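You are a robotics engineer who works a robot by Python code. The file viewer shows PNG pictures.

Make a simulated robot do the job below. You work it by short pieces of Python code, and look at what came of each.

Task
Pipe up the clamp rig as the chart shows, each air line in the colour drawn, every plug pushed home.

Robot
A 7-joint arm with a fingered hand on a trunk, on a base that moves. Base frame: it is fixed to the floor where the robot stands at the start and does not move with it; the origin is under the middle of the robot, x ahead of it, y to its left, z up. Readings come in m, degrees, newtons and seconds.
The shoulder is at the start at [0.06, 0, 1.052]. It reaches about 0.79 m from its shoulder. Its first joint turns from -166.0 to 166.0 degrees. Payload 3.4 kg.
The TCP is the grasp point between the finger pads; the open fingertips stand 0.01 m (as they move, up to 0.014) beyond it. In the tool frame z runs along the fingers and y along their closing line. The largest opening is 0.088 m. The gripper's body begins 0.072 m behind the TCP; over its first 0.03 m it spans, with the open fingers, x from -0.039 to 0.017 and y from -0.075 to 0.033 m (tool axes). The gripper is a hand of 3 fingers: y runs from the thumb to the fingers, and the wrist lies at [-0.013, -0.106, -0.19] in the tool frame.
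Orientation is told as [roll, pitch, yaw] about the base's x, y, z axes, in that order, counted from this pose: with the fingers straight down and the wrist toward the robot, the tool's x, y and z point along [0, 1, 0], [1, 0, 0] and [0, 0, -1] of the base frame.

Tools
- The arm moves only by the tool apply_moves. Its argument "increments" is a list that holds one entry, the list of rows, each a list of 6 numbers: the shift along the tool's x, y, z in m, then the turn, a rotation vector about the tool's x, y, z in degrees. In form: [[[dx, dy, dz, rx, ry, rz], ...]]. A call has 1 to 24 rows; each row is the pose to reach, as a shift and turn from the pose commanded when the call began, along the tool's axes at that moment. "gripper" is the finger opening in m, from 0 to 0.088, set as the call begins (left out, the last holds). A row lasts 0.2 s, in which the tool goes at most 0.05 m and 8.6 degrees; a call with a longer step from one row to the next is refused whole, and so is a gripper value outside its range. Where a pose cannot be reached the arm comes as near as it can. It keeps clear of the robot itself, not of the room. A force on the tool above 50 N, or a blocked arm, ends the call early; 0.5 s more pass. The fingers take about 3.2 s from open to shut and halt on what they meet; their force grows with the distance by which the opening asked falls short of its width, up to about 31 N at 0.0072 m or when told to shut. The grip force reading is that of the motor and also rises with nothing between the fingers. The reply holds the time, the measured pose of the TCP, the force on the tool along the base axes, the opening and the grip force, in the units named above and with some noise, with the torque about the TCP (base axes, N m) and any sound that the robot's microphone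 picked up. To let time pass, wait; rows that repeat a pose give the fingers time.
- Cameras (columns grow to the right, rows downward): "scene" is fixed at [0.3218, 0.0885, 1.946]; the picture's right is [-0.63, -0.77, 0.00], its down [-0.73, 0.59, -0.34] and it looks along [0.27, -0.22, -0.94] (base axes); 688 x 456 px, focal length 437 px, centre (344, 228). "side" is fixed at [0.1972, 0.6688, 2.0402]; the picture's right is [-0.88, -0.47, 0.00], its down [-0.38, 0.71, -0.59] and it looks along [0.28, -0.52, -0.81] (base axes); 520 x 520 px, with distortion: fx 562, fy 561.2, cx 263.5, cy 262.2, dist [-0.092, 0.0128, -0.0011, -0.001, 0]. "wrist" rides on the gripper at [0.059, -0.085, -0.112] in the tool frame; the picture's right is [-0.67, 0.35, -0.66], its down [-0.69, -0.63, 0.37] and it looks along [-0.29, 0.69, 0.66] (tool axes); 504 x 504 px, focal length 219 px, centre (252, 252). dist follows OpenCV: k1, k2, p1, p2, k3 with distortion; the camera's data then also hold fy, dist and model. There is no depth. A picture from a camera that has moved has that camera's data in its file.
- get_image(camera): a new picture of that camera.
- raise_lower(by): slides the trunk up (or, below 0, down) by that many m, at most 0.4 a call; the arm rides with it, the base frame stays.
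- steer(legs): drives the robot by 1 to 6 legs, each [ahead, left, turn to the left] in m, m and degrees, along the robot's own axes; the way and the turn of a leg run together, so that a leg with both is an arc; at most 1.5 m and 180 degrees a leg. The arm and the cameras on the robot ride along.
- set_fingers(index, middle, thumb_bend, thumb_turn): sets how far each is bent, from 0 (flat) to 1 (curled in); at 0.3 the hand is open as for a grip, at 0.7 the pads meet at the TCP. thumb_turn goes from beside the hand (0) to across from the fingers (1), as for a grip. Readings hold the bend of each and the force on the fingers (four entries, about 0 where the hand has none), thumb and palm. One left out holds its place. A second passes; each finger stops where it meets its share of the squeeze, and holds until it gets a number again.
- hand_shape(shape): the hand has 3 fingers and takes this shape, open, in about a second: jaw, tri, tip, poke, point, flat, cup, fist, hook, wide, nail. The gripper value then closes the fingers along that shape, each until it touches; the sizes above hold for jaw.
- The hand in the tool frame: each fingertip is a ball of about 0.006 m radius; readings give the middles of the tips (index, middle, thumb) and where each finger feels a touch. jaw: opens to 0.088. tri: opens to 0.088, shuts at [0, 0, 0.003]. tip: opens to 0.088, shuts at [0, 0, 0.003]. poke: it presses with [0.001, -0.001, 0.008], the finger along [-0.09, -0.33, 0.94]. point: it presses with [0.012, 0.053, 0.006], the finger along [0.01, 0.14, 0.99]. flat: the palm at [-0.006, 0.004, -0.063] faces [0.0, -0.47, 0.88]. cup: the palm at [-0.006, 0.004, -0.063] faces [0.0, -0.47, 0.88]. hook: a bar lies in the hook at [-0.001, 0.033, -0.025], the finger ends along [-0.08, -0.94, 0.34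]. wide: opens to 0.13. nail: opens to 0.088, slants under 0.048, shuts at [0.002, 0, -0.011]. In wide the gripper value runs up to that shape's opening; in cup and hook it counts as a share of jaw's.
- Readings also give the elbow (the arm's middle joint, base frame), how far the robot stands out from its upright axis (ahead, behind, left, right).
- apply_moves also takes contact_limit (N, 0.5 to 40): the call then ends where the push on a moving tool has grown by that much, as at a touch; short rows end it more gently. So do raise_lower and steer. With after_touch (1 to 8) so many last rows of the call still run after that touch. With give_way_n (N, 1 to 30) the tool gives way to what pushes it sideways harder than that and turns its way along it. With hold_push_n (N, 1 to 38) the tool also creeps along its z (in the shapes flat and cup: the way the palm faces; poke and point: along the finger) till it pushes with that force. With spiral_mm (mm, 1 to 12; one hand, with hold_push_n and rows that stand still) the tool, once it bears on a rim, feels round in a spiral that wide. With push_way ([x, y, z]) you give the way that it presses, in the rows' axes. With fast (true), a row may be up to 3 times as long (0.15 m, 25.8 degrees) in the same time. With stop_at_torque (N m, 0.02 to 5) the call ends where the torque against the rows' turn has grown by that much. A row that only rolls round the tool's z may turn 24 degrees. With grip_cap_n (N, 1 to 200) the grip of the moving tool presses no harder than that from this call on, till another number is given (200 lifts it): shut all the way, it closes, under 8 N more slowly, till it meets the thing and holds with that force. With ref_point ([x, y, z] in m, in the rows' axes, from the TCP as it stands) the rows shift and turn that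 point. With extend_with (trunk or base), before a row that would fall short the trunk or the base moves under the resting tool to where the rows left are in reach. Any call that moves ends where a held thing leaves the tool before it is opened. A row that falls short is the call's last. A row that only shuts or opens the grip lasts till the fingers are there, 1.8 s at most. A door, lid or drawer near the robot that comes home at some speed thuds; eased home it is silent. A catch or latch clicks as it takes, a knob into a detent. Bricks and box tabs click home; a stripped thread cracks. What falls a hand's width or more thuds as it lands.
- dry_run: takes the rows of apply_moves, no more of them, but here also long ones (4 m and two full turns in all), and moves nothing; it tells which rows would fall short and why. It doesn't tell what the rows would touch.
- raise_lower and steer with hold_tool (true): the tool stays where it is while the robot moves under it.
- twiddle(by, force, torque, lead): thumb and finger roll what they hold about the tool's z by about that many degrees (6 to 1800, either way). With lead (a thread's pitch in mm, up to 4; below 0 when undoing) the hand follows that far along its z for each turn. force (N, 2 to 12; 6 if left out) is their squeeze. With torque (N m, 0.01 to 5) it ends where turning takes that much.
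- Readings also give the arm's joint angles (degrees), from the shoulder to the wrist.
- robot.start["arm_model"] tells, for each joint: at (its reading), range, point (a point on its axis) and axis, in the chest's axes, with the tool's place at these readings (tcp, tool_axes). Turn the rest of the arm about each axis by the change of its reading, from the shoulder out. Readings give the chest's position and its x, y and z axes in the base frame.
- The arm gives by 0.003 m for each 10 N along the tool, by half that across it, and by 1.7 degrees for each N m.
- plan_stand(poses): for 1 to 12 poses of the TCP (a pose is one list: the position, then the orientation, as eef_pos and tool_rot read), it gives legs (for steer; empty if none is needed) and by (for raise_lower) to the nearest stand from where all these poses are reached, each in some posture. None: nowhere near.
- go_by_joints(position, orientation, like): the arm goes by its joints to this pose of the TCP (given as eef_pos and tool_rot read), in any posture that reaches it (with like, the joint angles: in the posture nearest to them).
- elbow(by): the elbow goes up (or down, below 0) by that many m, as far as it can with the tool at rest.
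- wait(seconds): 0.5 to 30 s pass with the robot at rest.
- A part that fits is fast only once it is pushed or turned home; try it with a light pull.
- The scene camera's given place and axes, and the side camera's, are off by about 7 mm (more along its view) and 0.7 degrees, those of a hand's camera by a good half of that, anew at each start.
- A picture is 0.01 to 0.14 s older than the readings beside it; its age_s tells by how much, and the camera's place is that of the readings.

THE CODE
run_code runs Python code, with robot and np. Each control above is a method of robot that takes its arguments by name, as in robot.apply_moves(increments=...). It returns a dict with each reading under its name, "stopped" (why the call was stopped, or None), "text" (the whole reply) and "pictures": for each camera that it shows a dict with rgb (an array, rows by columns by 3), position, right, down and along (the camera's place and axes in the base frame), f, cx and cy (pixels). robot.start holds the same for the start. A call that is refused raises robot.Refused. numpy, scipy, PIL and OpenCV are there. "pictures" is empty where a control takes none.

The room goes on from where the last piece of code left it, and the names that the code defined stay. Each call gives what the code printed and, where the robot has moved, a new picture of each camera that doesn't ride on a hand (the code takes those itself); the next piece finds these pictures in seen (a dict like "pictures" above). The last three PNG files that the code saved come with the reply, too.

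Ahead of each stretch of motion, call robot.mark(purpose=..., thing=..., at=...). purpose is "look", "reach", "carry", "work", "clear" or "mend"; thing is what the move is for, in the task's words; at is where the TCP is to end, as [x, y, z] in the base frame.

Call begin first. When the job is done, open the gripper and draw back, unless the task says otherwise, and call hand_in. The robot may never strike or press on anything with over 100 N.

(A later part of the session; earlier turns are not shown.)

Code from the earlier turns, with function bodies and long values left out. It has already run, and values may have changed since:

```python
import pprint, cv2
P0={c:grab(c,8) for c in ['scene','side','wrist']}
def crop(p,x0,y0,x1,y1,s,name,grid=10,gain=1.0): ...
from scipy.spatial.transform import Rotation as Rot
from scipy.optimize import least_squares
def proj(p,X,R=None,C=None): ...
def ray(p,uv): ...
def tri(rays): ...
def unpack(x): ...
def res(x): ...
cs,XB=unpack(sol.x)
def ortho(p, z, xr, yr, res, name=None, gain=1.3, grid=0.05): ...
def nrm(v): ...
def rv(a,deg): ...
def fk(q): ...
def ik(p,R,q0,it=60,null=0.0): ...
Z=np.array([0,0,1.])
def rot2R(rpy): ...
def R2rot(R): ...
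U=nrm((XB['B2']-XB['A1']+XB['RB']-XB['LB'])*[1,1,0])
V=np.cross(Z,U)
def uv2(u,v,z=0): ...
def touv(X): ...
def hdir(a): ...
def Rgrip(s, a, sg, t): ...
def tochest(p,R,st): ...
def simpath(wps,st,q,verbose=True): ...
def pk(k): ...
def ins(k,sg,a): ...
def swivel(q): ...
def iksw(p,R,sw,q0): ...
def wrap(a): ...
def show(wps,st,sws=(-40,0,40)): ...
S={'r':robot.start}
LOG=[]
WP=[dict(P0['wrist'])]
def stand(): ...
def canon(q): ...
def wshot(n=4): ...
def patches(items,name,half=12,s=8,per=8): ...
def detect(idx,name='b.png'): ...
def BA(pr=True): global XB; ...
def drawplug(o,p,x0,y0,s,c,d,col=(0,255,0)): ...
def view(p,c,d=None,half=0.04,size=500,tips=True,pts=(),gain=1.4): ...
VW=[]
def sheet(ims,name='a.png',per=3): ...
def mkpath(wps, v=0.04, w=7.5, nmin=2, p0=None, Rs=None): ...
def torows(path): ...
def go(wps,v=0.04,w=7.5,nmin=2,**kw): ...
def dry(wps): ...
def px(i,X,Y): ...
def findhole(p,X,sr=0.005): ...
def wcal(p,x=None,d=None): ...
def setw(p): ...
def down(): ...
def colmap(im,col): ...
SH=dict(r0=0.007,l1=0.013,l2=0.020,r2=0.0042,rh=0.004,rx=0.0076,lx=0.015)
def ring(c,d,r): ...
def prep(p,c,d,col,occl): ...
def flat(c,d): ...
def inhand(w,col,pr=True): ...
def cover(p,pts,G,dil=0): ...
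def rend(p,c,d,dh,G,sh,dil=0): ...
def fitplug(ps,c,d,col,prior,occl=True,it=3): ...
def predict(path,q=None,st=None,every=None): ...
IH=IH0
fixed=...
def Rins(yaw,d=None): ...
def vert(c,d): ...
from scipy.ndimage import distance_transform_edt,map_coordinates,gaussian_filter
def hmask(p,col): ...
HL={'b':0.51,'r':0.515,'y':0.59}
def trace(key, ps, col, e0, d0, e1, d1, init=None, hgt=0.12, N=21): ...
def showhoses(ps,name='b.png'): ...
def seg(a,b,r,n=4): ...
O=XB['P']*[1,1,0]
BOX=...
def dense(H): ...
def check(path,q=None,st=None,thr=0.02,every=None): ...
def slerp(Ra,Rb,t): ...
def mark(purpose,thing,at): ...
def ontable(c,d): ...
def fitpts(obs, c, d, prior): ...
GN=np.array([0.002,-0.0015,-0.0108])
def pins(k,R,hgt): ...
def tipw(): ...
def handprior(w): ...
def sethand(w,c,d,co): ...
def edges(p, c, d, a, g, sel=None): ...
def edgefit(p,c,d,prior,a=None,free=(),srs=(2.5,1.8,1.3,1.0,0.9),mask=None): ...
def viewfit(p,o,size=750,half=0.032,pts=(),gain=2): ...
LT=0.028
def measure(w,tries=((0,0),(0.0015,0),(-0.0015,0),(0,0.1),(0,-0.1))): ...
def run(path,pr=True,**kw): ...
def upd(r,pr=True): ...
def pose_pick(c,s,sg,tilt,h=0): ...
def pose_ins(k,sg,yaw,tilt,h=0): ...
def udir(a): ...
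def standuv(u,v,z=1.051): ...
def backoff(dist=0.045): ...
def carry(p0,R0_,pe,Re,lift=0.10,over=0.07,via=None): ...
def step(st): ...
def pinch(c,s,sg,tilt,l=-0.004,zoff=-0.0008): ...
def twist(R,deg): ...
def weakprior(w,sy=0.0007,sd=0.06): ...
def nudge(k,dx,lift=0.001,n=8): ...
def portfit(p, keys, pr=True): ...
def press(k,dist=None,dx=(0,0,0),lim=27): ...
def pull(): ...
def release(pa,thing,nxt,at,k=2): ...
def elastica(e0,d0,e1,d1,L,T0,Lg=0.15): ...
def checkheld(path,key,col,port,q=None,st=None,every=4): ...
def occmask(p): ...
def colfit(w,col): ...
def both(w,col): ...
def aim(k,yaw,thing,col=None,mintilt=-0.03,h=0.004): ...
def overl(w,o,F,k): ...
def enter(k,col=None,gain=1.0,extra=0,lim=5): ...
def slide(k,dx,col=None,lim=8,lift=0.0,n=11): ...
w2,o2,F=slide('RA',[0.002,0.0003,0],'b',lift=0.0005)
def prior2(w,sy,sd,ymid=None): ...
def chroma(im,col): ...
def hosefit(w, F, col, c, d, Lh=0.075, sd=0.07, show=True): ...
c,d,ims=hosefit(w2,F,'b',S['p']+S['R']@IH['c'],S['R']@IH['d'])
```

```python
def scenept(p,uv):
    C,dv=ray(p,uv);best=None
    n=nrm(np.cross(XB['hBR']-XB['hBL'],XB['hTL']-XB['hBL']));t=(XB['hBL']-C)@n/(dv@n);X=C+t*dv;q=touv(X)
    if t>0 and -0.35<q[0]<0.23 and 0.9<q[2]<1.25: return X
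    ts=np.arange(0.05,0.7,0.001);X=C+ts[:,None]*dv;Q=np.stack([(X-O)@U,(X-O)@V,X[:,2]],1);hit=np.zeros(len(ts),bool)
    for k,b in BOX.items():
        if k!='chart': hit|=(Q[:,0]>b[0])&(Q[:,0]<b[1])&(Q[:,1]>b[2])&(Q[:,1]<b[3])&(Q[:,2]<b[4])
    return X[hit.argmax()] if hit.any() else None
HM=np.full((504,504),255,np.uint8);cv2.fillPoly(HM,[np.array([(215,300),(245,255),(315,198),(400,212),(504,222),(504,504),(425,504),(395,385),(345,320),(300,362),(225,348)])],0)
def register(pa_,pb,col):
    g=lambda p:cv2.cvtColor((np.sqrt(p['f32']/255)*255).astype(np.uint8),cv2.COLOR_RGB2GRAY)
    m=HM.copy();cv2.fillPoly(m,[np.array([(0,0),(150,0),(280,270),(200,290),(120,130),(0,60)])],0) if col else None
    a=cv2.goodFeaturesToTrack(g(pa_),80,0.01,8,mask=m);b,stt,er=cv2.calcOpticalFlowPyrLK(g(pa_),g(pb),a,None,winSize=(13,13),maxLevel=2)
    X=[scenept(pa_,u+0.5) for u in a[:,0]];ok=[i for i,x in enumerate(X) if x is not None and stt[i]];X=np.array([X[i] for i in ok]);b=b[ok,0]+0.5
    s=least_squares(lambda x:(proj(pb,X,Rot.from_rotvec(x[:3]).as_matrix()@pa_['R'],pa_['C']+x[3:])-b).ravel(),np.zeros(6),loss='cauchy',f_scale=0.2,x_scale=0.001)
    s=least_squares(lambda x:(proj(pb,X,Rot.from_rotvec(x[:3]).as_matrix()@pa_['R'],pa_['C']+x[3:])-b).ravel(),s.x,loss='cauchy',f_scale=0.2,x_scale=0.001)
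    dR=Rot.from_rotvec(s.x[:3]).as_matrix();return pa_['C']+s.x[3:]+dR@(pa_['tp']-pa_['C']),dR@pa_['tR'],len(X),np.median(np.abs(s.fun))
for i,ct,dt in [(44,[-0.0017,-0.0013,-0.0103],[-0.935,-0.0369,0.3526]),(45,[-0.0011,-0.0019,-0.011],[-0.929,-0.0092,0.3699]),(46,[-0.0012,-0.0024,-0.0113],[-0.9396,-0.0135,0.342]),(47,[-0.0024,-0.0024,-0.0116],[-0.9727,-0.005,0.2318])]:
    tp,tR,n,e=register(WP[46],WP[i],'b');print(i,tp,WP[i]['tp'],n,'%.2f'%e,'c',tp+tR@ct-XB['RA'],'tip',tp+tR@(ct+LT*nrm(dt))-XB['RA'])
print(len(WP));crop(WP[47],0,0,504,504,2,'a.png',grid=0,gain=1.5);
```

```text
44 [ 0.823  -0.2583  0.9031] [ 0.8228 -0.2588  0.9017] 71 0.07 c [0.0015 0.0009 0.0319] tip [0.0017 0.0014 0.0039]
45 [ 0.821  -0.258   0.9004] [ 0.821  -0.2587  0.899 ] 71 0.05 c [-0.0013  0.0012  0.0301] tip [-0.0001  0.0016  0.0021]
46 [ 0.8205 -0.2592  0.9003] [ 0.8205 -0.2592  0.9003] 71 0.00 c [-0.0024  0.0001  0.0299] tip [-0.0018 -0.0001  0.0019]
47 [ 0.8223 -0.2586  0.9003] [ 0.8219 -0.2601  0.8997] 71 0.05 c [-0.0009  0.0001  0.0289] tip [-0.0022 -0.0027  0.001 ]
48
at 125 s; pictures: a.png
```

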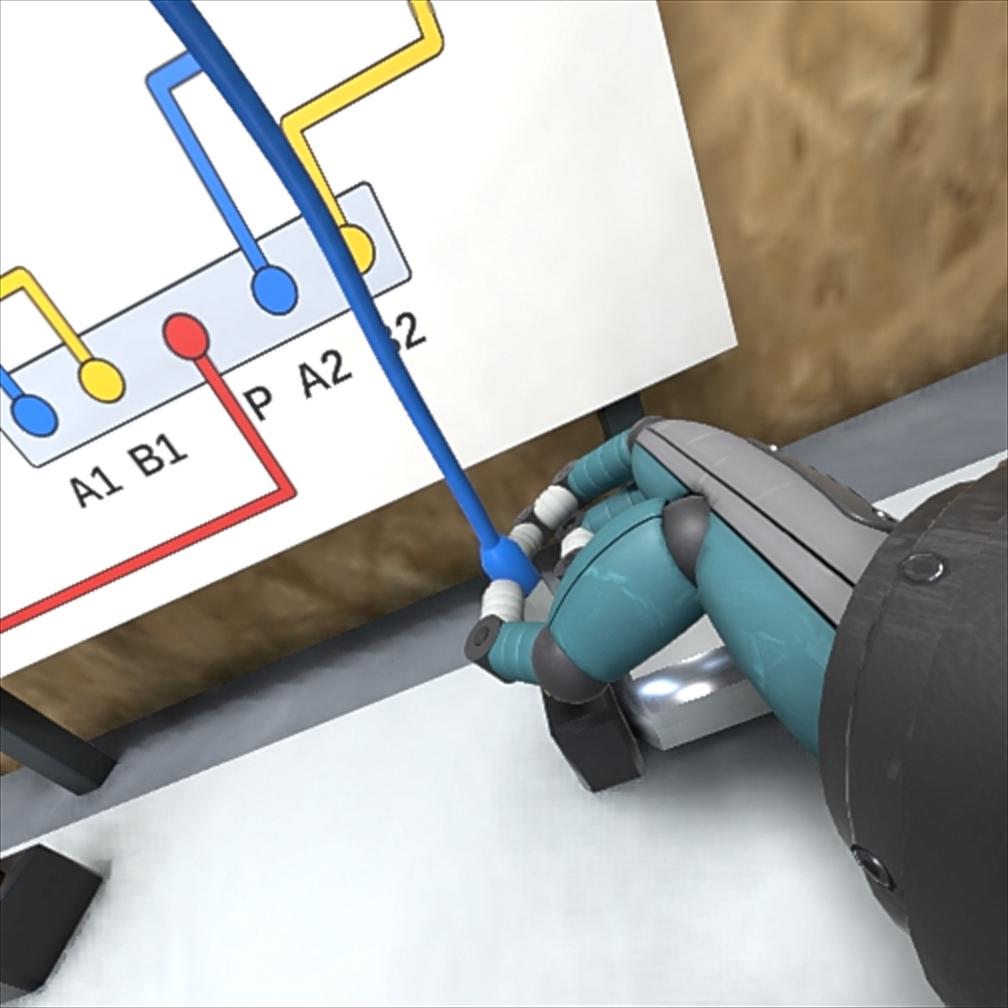

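```python
print([l['torque'] for l in LOG[-3:]])
IH.update(c=np.array([-0.0024,-0.0025,-0.0114]),d=nrm([-0.975,-0.045,0.215]))
S['cp']=np.array([0.8221,-0.2592,0.8997])
R_=Rins(60);p_=pins('RA',R_,0.0035)
go([(S['cp']+0.003*Z,S['cR']),(p_+0.001*Z,R_),(p_,R_)],v=0.004,w=4)
F=fixed(8);w1=wshot()
tp,tR,n,e=register(WP[46],w1,'b');print(tp+[-0.00015,-0.0007,-0.00085],S['p'],S['cp'],e)
o1,c,d=both(w1,'b');print(tipw()-XB['RA'])
c1,d1,co=fitplug([w1],c,d,'b',prior2(w1,0.0002,0.5));print('free',c1+LT*d1-XB['RA'])
c,d,ims=hosefit(w1,F,'b',c,d);print(tipw()-XB['RA']);sheet(ims+[view(p,XB['RA']+0.008*Z,None,half=0.03,size=550,tips=False,gain=2,pts=[XB['RA']]) for p in (P0['side'],F[0],F[1])])
```

```text
[[0.01, -0.01, 0.0], [-0.01, -0.01, -0.03], [0.0, 0.03, 0.02]]
eef_pos: [0.8228, -0.2579, 0.9032] | contact_force: [-0.1, -0.6, -0.6] | grip_width: 0.0072 | gripper_force: 31.5 | finger forces: [32.5, 0.1, 0.0, 0.1, 27.9, 0.0] | fingertips: [[0.0029, 0.0067, -0.0105], [-0.007, -0.0028, -0.0492], [0.0018, -0.0136, -0.0115]] | touch: [[0.0027, 0.0043, -0.0097], -, [0.0025, -0.009, -0.0108]] | joint angles: [17.3, 75.6, 32.0, 59.8, 129.5, 27.9, -90.4] | t 126.4
[ 0.8238 -0.2588  0.9028] [ 0.8228 -0.2579  0.9032] [ 0.8233 -0.2588  0.9045] 0.6846281930449436
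in hand c [-0.0016 -0.003  -0.0114] d [-0.9521  0.0041  0.3058] tilt 17.8 pinch at -0.0037 axis off [-0.0005  0.0004 -0.0015] cost 43.6 | world d [ 0.0977  0.0418 -0.9943] tip [ 0.8159 -0.2637  0.8761]
fits ['11.2:0.57', '11.1:0.57', '11.2:0.57', '8.7:0.58', '11.2:0.57', '11.4:0.57']
in hand c [-0.0017 -0.0032 -0.0114] d [-0.9633 -0.0294  0.267 ] tilt 15.5 pinch at -0.0038 axis off [-0.0004  0.0004 -0.0014] cost 11.4 | world d [ 0.0464  0.0317 -0.9984] tip [ 0.8143 -0.2639  0.8758]
in hand c [-0.0017 -0.0031 -0.0114] d [-0.958  -0.0126  0.2865] tilt 16.6 pinch at -0.0037 axis off [-0.0004  0.0004 -0.0015] cost 0.0 | world d [ 0.0721  0.0368 -0.9967] tip [ 0.8151 -0.2638  0.876 ]
[0.0012 0.0025 0.003 ]
free [-0.0015  0.0029  0.0023]
hosefit n [12, 0, 12] bend [ 0.3258 -0.4872  0.3321  0.9445  2.9328 -0.1214] tip sd [0.0013 0.0005 0.0003]
in hand c [-0.0019 -0.0031 -0.0107] d [-0.9474 -0.0582  0.3146] tilt 18.3 pinch at -0.0041 axis off [-0.0004  0.0005 -0.001 ] cost 19.8 | world d [ 0.0554  0.0887 -0.9945] tip [ 0.8151 -0.2618  0.8756]
[0.0011 0.0045 0.0027]
at 128 s; pictures: scene, side, a.png
```

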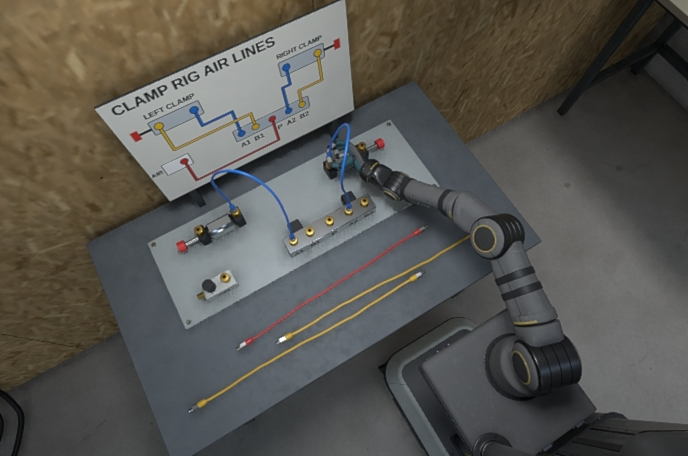

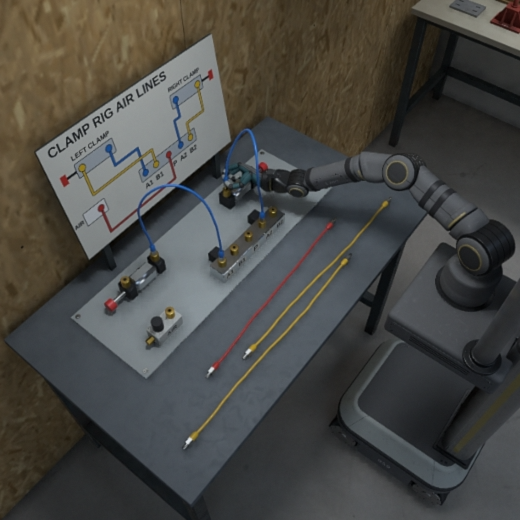

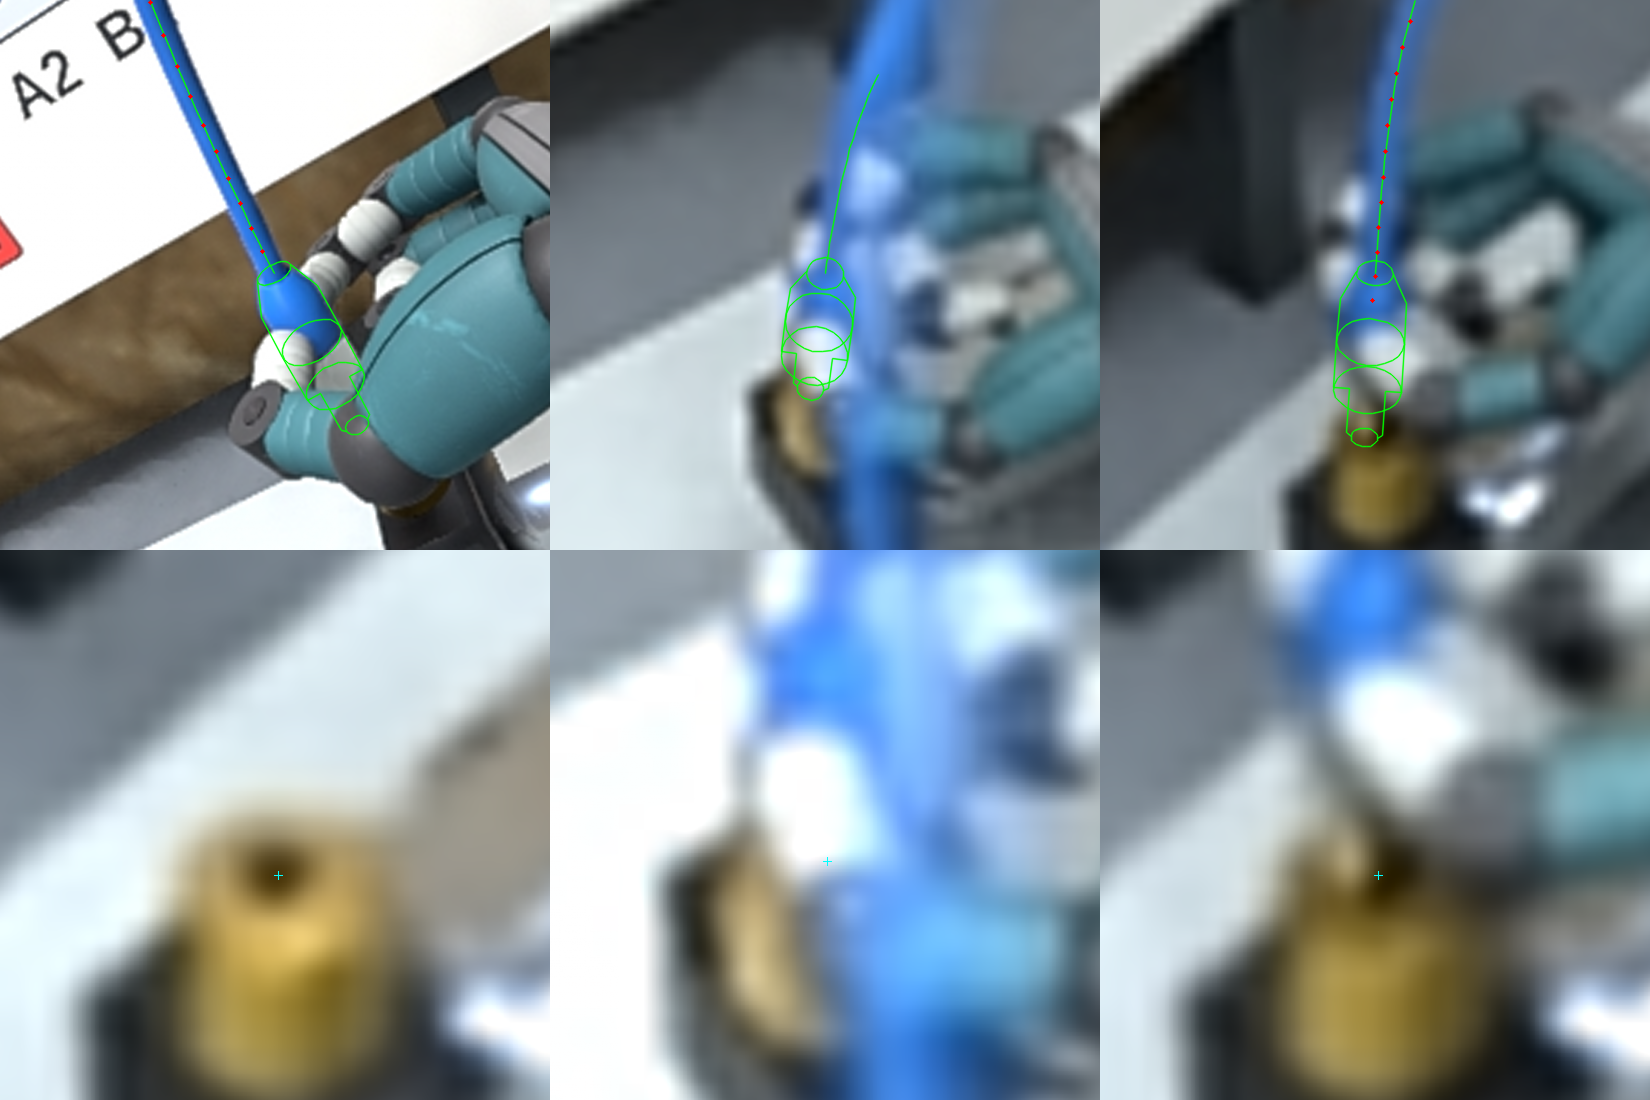

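```python
def status(k,col):
    F=fixed(8);w=wshot();o=both(w,col)[0] if col else measure(w);print('tip error',tipw()-XB[k]);return w,o,F
dx=np.array([0.0002,-0.0038,0]);p=S['cp']
run([(p+dx*min(1,i/2)-0.0009*max(0,i-1.5)*Z,S['cR']) for i in range(1,12)],contact_limit=3)
w2,o2,F=status('RA','b');overl(w2,o2,F,'RA');print(register(w1,w2,'b')[0]-w1['tp'])
```

```text
eef_pos: [0.8227, -0.2642, 0.902] | contact_force: [0.4, 1.1, -0.3] | grip_width: 0.0073 | gripper_force: 30.8 | finger forces: [32.9, 0.0, 0.0, 0.0, 28.1, 0.0] | fingertips: [[0.0029, 0.0067, -0.0105], [-0.007, -0.0028, -0.0492], [0.0034, -0.0131, -0.0113]] | touch: [[0.0018, 0.0036, -0.0093], -, [0.0023, -0.0084, -0.0116]] | joint angles: [17.4, 76.0, 31.9, 59.2, 128.3, 27.9, -89.3] | stopped in row 7: the force on the tool changed by as much as was asked; the commanded pose now lies on the row's line, as far along as the tool got | t 129.6
in hand c [-0.0018 -0.003  -0.0112] d [-0.9584 -0.0498  0.2809] tilt 16.3 pinch at -0.0046 axis off [-0.0005  0.0004 -0.0016] cost 16.6 | world d [ 0.0375  0.0557 -0.9977] tip [ 0.8142 -0.2695  0.8746]
fits ['11.0:0.55', '10.9:0.55', '10.9:0.55', '10.6:0.55', '10.8:0.55', '10.9:0.55']
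in hand c [-0.0017 -0.0031 -0.0113] d [-0.9649 -0.0553  0.2568] tilt 14.9 pinch at -0.0046 axis off [-0.0004  0.0003 -0.0015] cost 11.0 | world d [ 0.0174  0.0398 -0.9991] tip [ 0.8135 -0.2699  0.8746]
in hand c [-0.0018 -0.0031 -0.0112] d [-0.9617 -0.0526  0.2689] tilt 15.6 pinch at -0.0046 axis off [-0.0005  0.0004 -0.0016] cost 0.0 | world d [ 0.0274  0.0478 -0.9985] tip [ 0.8139 -0.2697  0.8746]
tip error [-0.0001 -0.0034  0.0016]
[ 0.0001 -0.0037 -0.002 ]
at 130 s; pictures: scene, side, a.png
```

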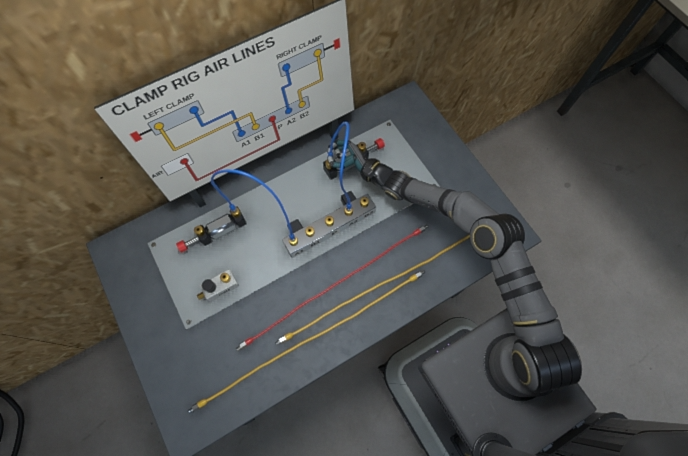

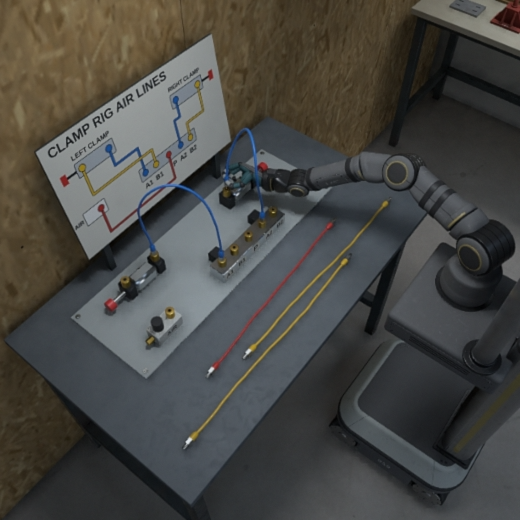

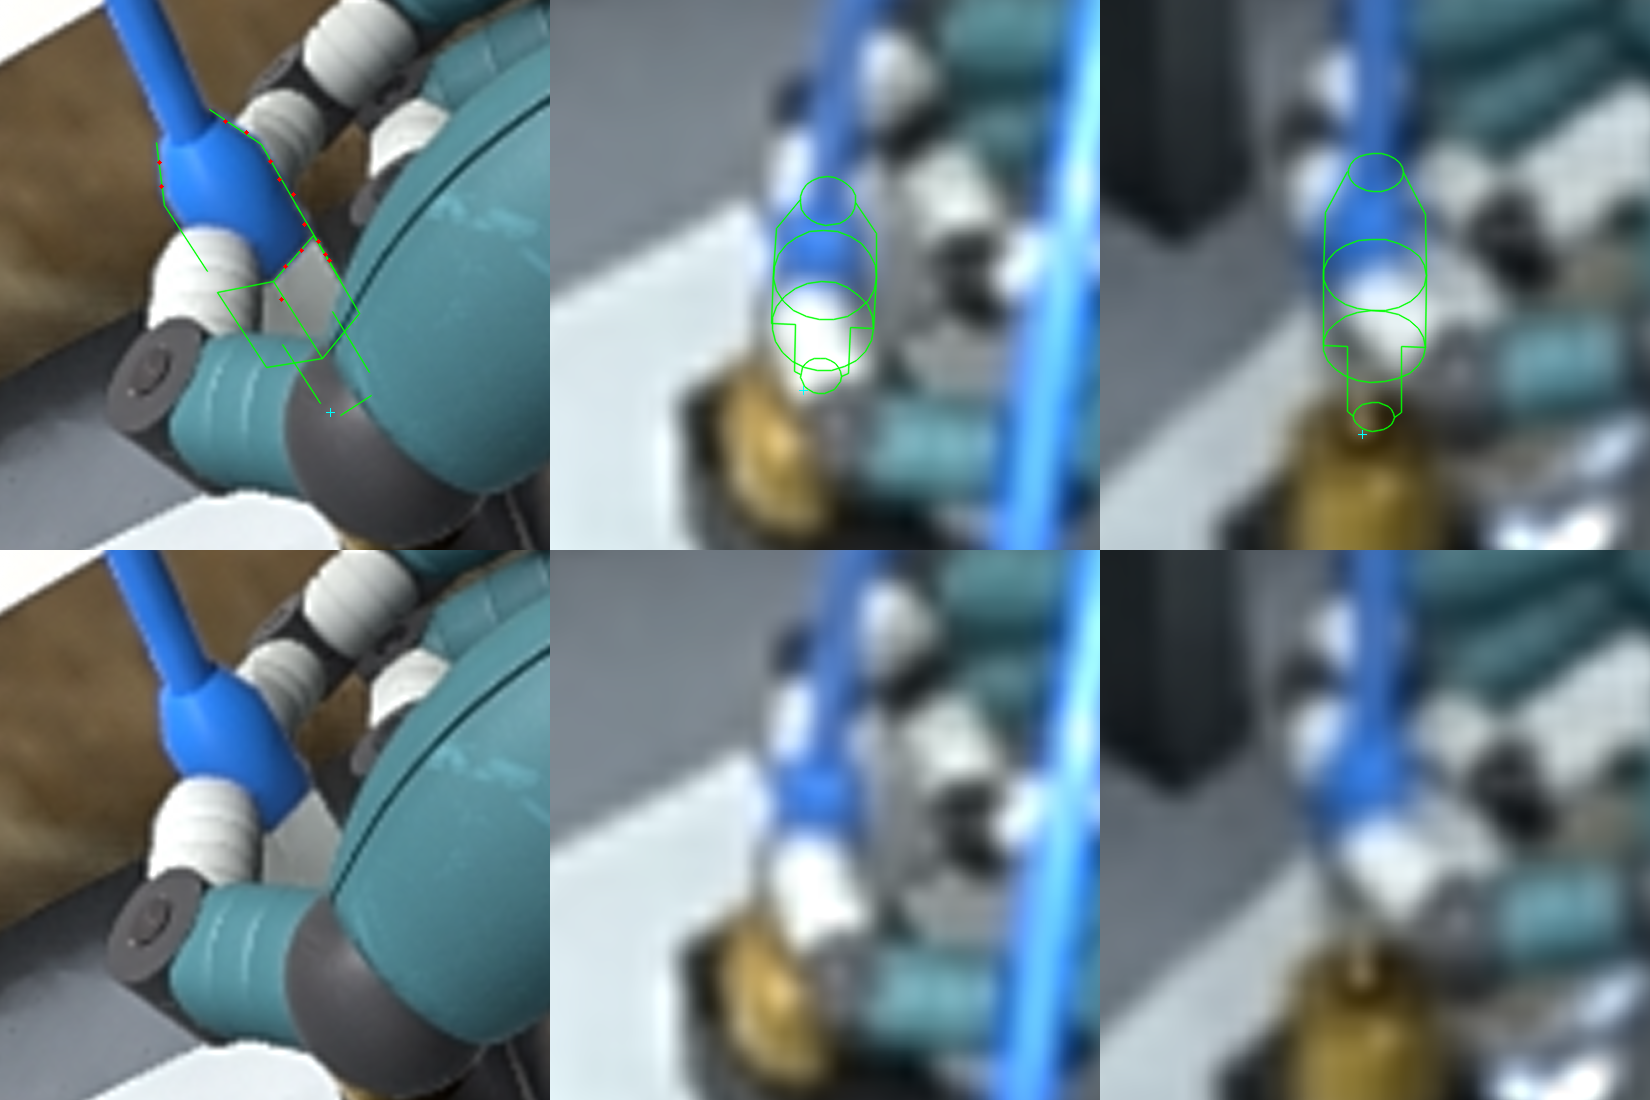

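```python
r=run([(S['cp'],S['cR'])]*2,hold_push_n=3,spiral_mm=4,push_way=down())
w3,o3,F=status('RA','b');overl(w3,o3,F,'RA');print(register(w2,w3,'b')[0]-w2['tp'])
```

```text
eef_pos: [0.8207, -0.2597, 0.8988] | contact_force: [-1.0, 0.4, 1.6] | mean force: [0.36, 0.26, 1.23] | grip_width: 0.0057 | gripper_force: 30.7 | finger forces: [31.9, 0.0, 0.1, 0.1, 30.0, 0.0] | fingertips: [[0.0028, 0.0066, -0.0103], [-0.007, -0.0028, -0.0492], [0.002, -0.0116, -0.0119]] | touch: [[0.0025, 0.0058, -0.0098], -, [0.0021, -0.0088, -0.0107]] | joint angles: [16.7, 75.9, 30.8, 59.5, 129.8, 28.8, -89.8] | the tool went since the first touch: [-0.0011, 0.0034, -0.0027] | t 146.4
in hand c [-0.0018 -0.0021 -0.0109] d [-0.9599  0.0006  0.2804] tilt 16.3 pinch at -0.0041 axis off [-0.0003  0.0004 -0.001 ] cost 18.7 | world d [ 0.0793  0.025  -0.9965] tip [ 0.8143 -0.2662  0.8714]
fits ['10.8:0.57', '10.9:0.57', '10.8:0.57', '10.8:0.57', '10.8:0.57', '10.8:0.57']
in hand c [-0.0019 -0.0022 -0.0111] d [-0.9687 -0.007   0.2483] tilt 14.4 pinch at -0.0042 axis off [-0.0003  0.0003 -0.001 ] cost 10.9 | world d [ 0.0526  0.0039 -0.9986] tip [ 0.8134 -0.2669  0.8712]
in hand c [-0.0018 -0.0022 -0.011 ] d [-0.9644 -0.0032  0.2644] tilt 15.3 pinch at -0.0041 axis off [-0.0003  0.0004 -0.001 ] cost 0.0 | world d [ 0.066   0.0145 -0.9977] tip [ 0.8138 -0.2666  0.8713]
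tip error [-0.0002 -0.0003 -0.0017]
[-0.0014  0.003  -0.0029]
at 146 s; pictures: scene, side, a.png
```

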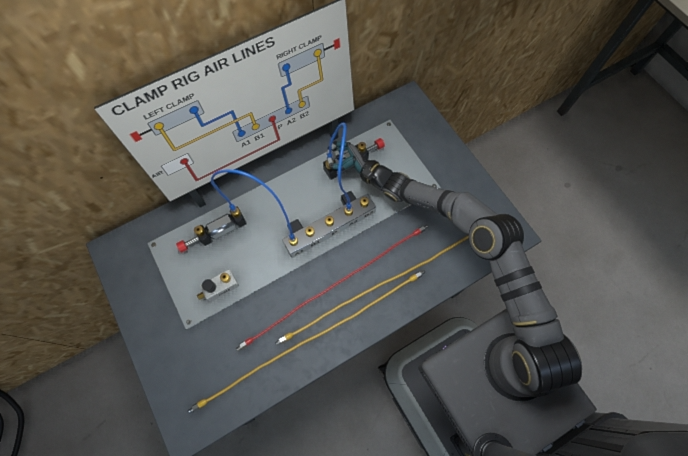

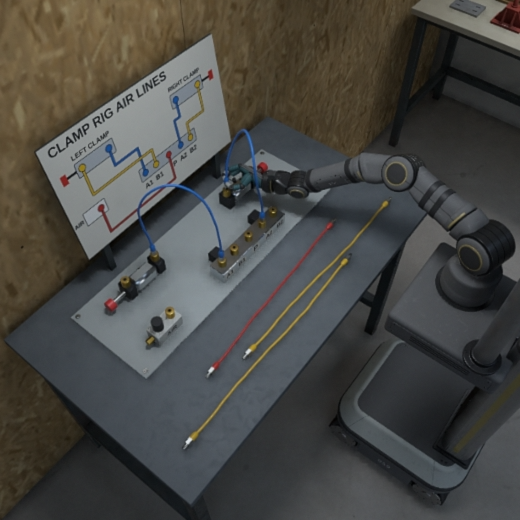

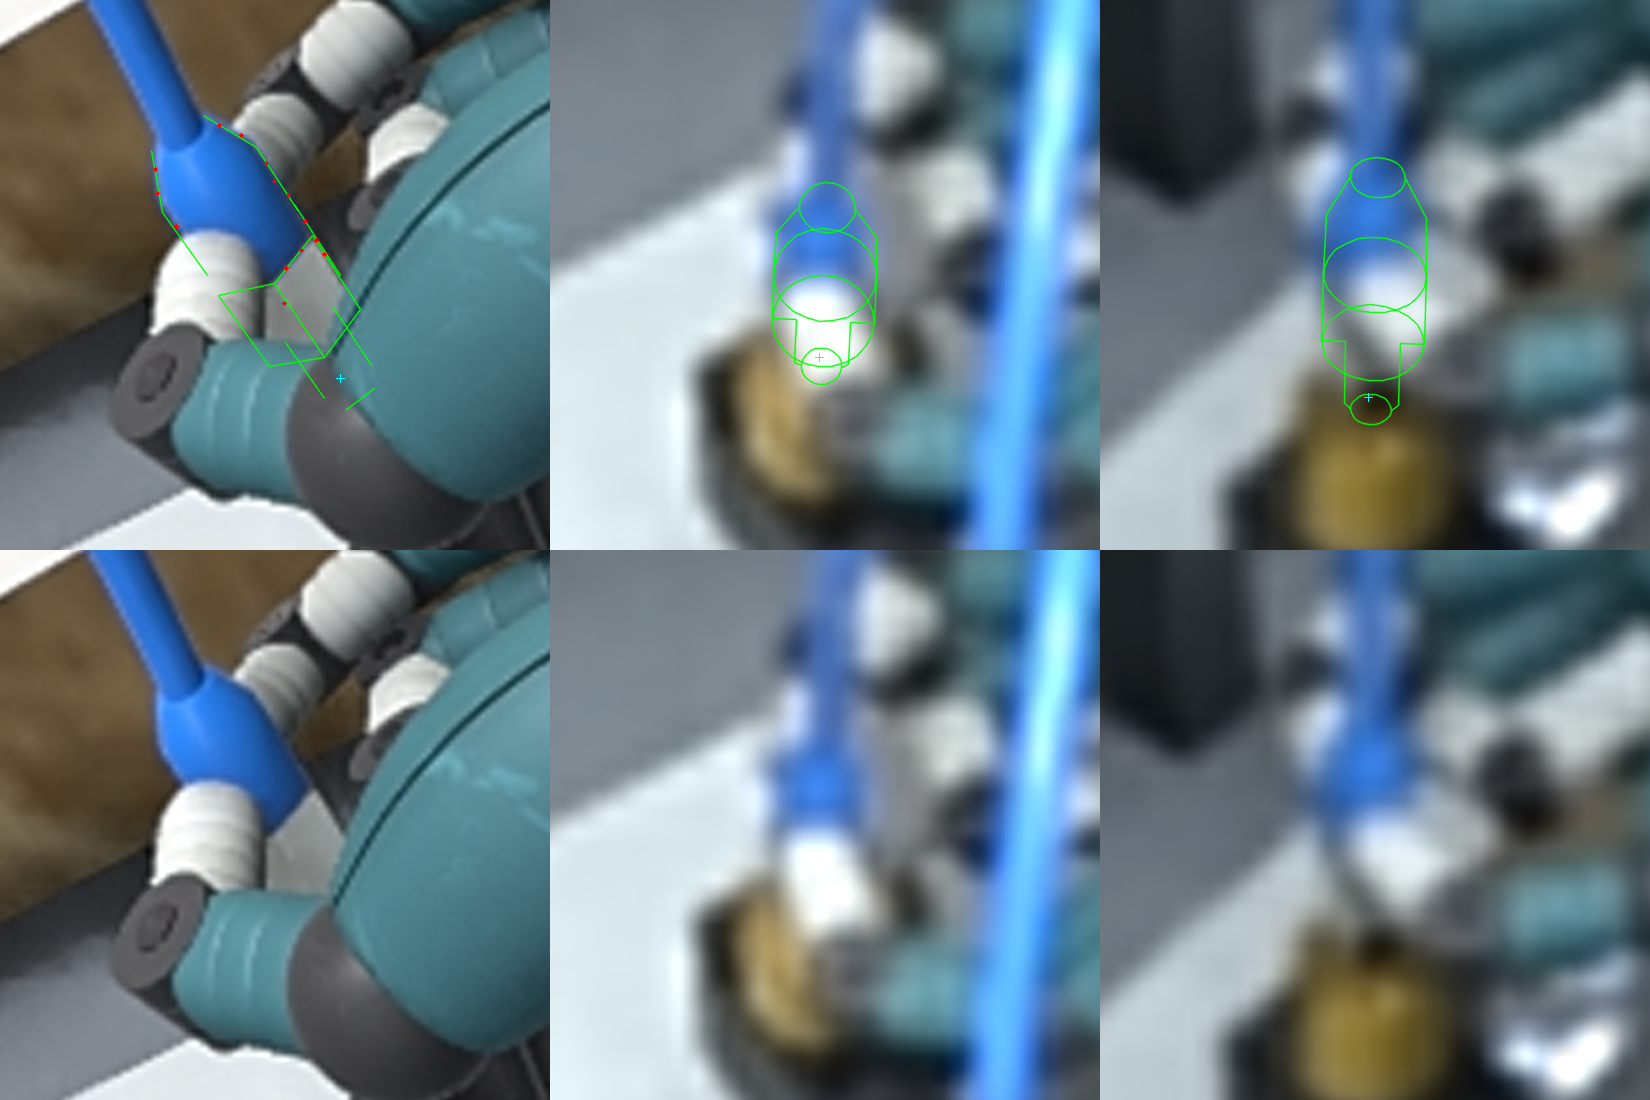

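```python
import inspect
names=[k for k,v in globals().items() if callable(v) and getattr(v,'__code__',None) is not None]
print(S['r']['text'])
print(IH,GN,LT,HL,BOX)
F=fixed(8);w=wshot()
c=S['p']+S['R']@IH['c'];d=S['R']@IH['d']
sheet([view(p,c,d,half=0.04,size=550,tips=False,pts=[XB['RA']],gain=1.7) for p in [w]+F]+[view(p,c,None,half=0.04,size=550,tips=False,gain=1.7) for p in [w]+F])
```

```text
clock: 146.4
eef_pos: [0.8207, -0.2597, 0.8988]
tool_rot: [77.7, -2.6, -39.1]
contact_force: [-1.0, 0.4, 1.6]
mean force: [0.36, 0.26, 1.23]
torque: [0.02, 0.04, 0.04]
grip_width: 0.0057
gripper_force: 30.7
shape: nail
bend: [0.75, 1.0, 0.5, 1.0]
finger forces: [31.9, 0.0, 0.1, 0.1, 30.0, 0.0]
fingertips: [[0.0028, 0.0066, -0.0103], [-0.007, -0.0028, -0.0492], [0.002, -0.0116, -0.0119]]
touch: [[0.0025, 0.0058, -0.0098], -, [0.0021, -0.0088, -0.0107]]
joint angles: [16.7, 75.9, 30.8, 59.5, 129.8, 28.8, -89.8]
elbow: [0.3515, -0.3502, 1.087]
joints allow a turn about the tool's z of: [70.0, -40.0]
the tool went since the first touch: [-0.0011, 0.0034, -0.0027]
trunk travel left (down, up): [-0.524, 0.066]
robot x, y, heading: [0.0532, -0.2392, -9.4]
stands out: [0.787, 0.268, 0.262, 0.28]
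chest position: [0.053, -0.2414, 1.0496]
chest axes: [[0.9862, -0.1655, 0.0001], [0.1655, 0.9862, -0.0004], [-0.0001, 0.0004, 1.0]]
{'c': array([-0.0018, -0.0022, -0.011 ]), 'd': array([-0.9644, -0.0032,  0.2644])} [ 0.002  -0.0015 -0.0108] 0.028 {'b': 0.51, 'r': 0.515, 'y': 0.59} {'table': (-0.61, 0.49, -0.33, 0.31, 0.804), 'manif': (-0.136, 0.136, -0.024, 0.056, 0.845), 'air': (-0.395, -0.285, -0.023, 0.023, 0.846), 'knob': (-0.37, -0.337, -0.016, 0.016, 0.88), 'lcl': (-0.395, -0.195, 0.125, 0.175, 0.85), 'rcl': (0.075, 0.275, 0.125, 0.175, 0.85), 'chart': (-0.34, 0.22, 0.24, 0.3, 1.25), 'pA1': (np.float64(-0.12109943554808081), np.float64(-0.09909943554808082), np.float64(-0.011340464579998273), np.float64(0.010659535420001726), np.float64(0.8678556198548011)), 'pB1': (np.float64(-0.07096414095367319), np.float64(-0.0489641409536732), np.float64(-0.011123182822295036), np.float64(0.010876817177704962), np.float64(0.8678441892110623)), 'pP': (np.float64(-0.011), np.float64(0.011), np.float64(-0.011), np.float64(0.011), np.float64(0.8678663502286191)), 'pA2': (np.float64(0.048980445522251614), np.float64(0.0709804455222516), np.float64(-0.010876209979110584), np.float64(0.011123790020889415), np.float64(0.8679081427890201)), 'pB2': (np.float64(0.0987850236718178), np.float64(0.12078502367181779), np.float64(-0.01072500410654624), np.float64(0.011274995893453758), np.float64(0.8679533722909439)), 'pAIR': (np.float64(-0.31867555027773625), np.float64(-0.29667555027773623), np.float64(-0.011737154435649426), np.float64(0.010262845564350573), np.float64(0.8682701215782354)), 'pLA': (np.float64(-0.21866458999653188), np.float64(-0.19666458999653186), np.float64(0.13795871380879385), np.float64(0.15995871380879387), np.float64(0.8727841184612495)), 'pLB': (np.float64(-0.32408227177141263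), np.float64(-0.3020822717714126), np.float64(0.13813643148832144), np.float64(0.16013643148832146), np.float64(0.8727570819915815)), 'pRA': (np.float64(0.07498037527234219), np.float64(0.09698037527234218), np.float64(0.13849487126177856), np.float64(0.16049487126177858), np.float64(0.8727644080219947)), 'pRB': (np.float64(0.18072509787894248), np.float64(0.2027250978789425), np.float64(0.13882976181757017), np.float64(0.1608297618175702), np.float64(0.8727990830558888))}
at 146 s; pictures: a.png
```

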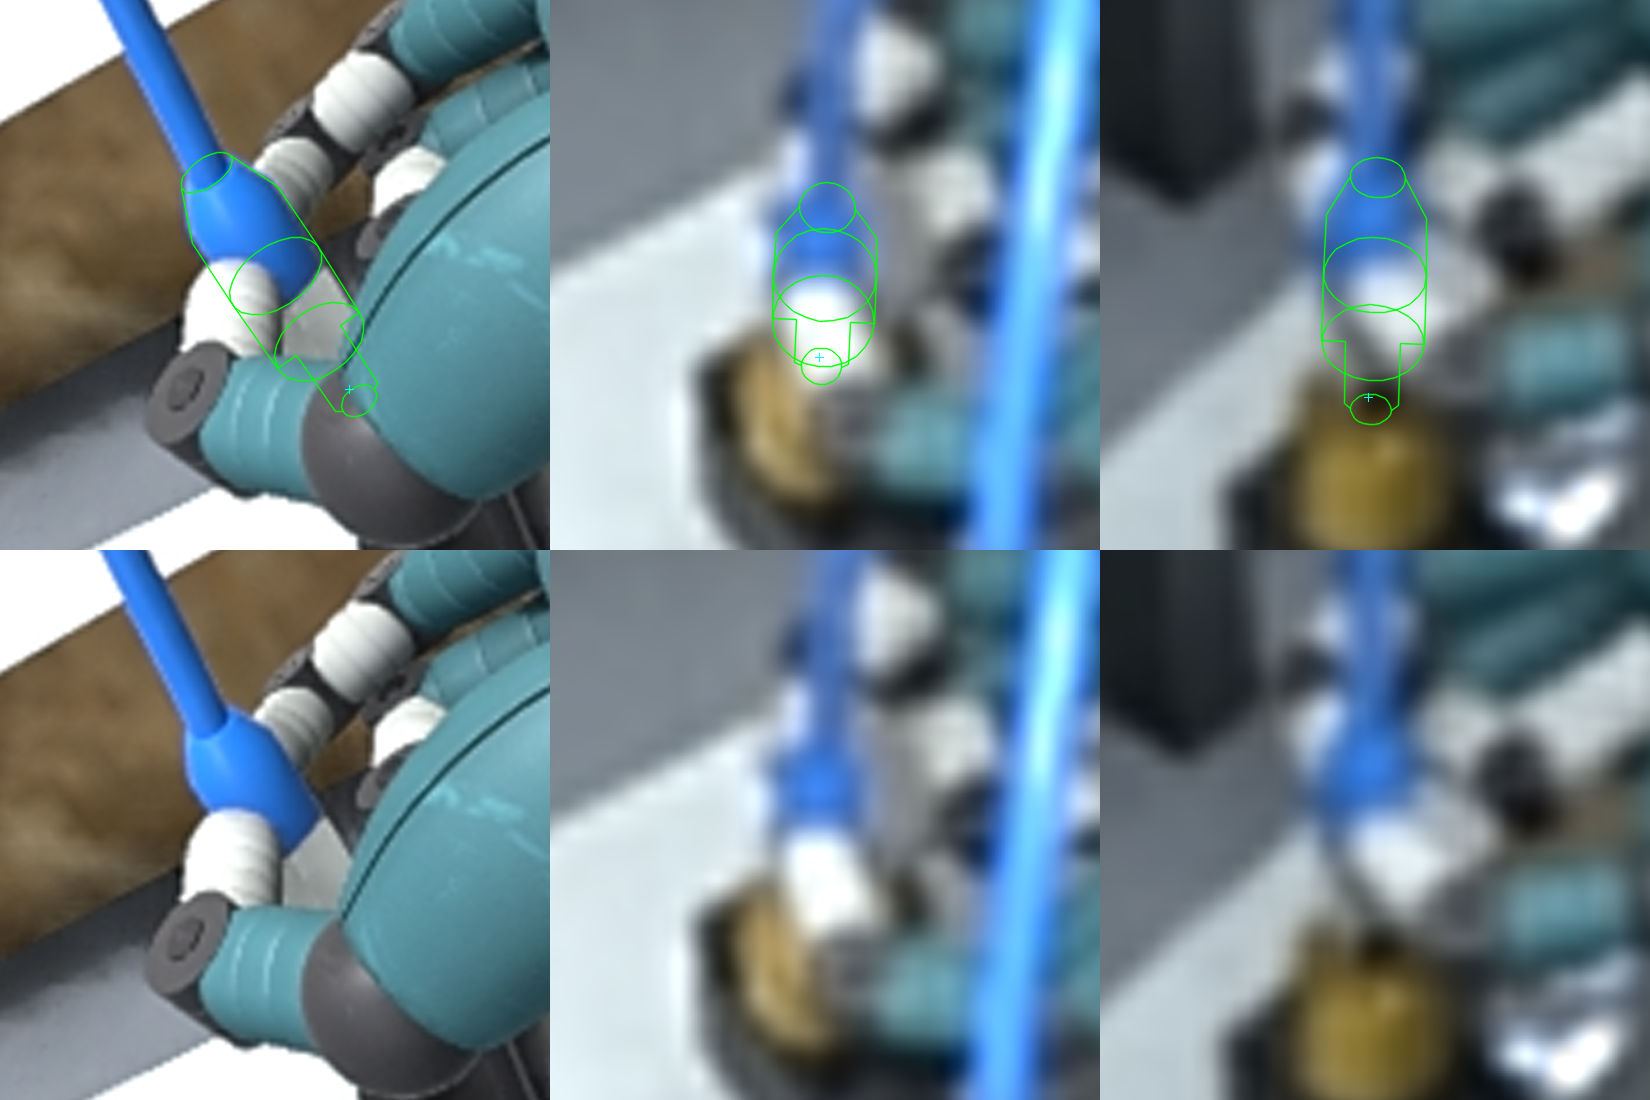

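```python
mark('work','blue air line plug into right clamp port A',S['cp']-0.02*Z)
z0=S['cp'][2]
sn=press('RA',dist=0.010,dx=(0.0012,0.0003,0),lim=8)
print(sn,z0-S['p'][2],tipw()-XB['RA'])
w,o,F=status('RA','b');overl(w,o,F,'RA')
```

```text
eef_pos: [0.823, -0.2609, 0.8919] | contact_force: [0.3, -0.8, 8.4] | grip_width: 0.0062 | gripper_force: 30.9 | finger forces: [32.8, 0.0, 0.0, 0.1, 30.2, 0.0] | fingertips: [[0.0028, 0.0066, -0.0103], [-0.007, -0.0028, -0.0492], [0.0037, -0.0121, -0.0117]] | touch: [[0.0022, 0.0057, -0.009], -, [0.0025, -0.0084, -0.0101]] | joint angles: [16.2, 77.6, 30.5, 57.6, 129.1, 29.0, -89.2] | t 147.7
False 0.006900000000000017 [ 0.0022 -0.0015 -0.0086]
in hand c [-0.0008 -0.0024 -0.0114] d [-0.9671 -0.0485  0.2496] tilt 14.5 pinch at -0.0038 axis off [-0.0004  0.0005 -0.0013] cost 21.7 | world d [ 0.0228  0.0303 -0.9993] tip [ 0.8146 -0.2672  0.8655]
fits ['10.7:0.52', '10.7:0.52', '10.6:0.52', '10.7:0.52', '10.6:0.52', '11.4:0.52']
in hand c [-0.0006 -0.0027 -0.0116] d [-0.9696 -0.0773  0.2324] tilt 13.4 pinch at -0.0036 axis off [-0.0004  0.0003 -0.0014] cost 11.4 | world d [-0.0105  0.035  -0.9993] tip [ 0.8133 -0.267   0.8656]
in hand c [-0.0007 -0.0025 -0.0115] d [-0.9685 -0.0629  0.241 ] tilt 13.9 pinch at -0.0037 axis off [-0.0004  0.0004 -0.0014] cost 0.0 | world d [ 0.0061  0.0326 -0.9994] tip [ 0.814  -0.2671  0.8656]
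tip error [-0.     -0.0008 -0.0074]
at 148 s; pictures: scene, side, a.png
```

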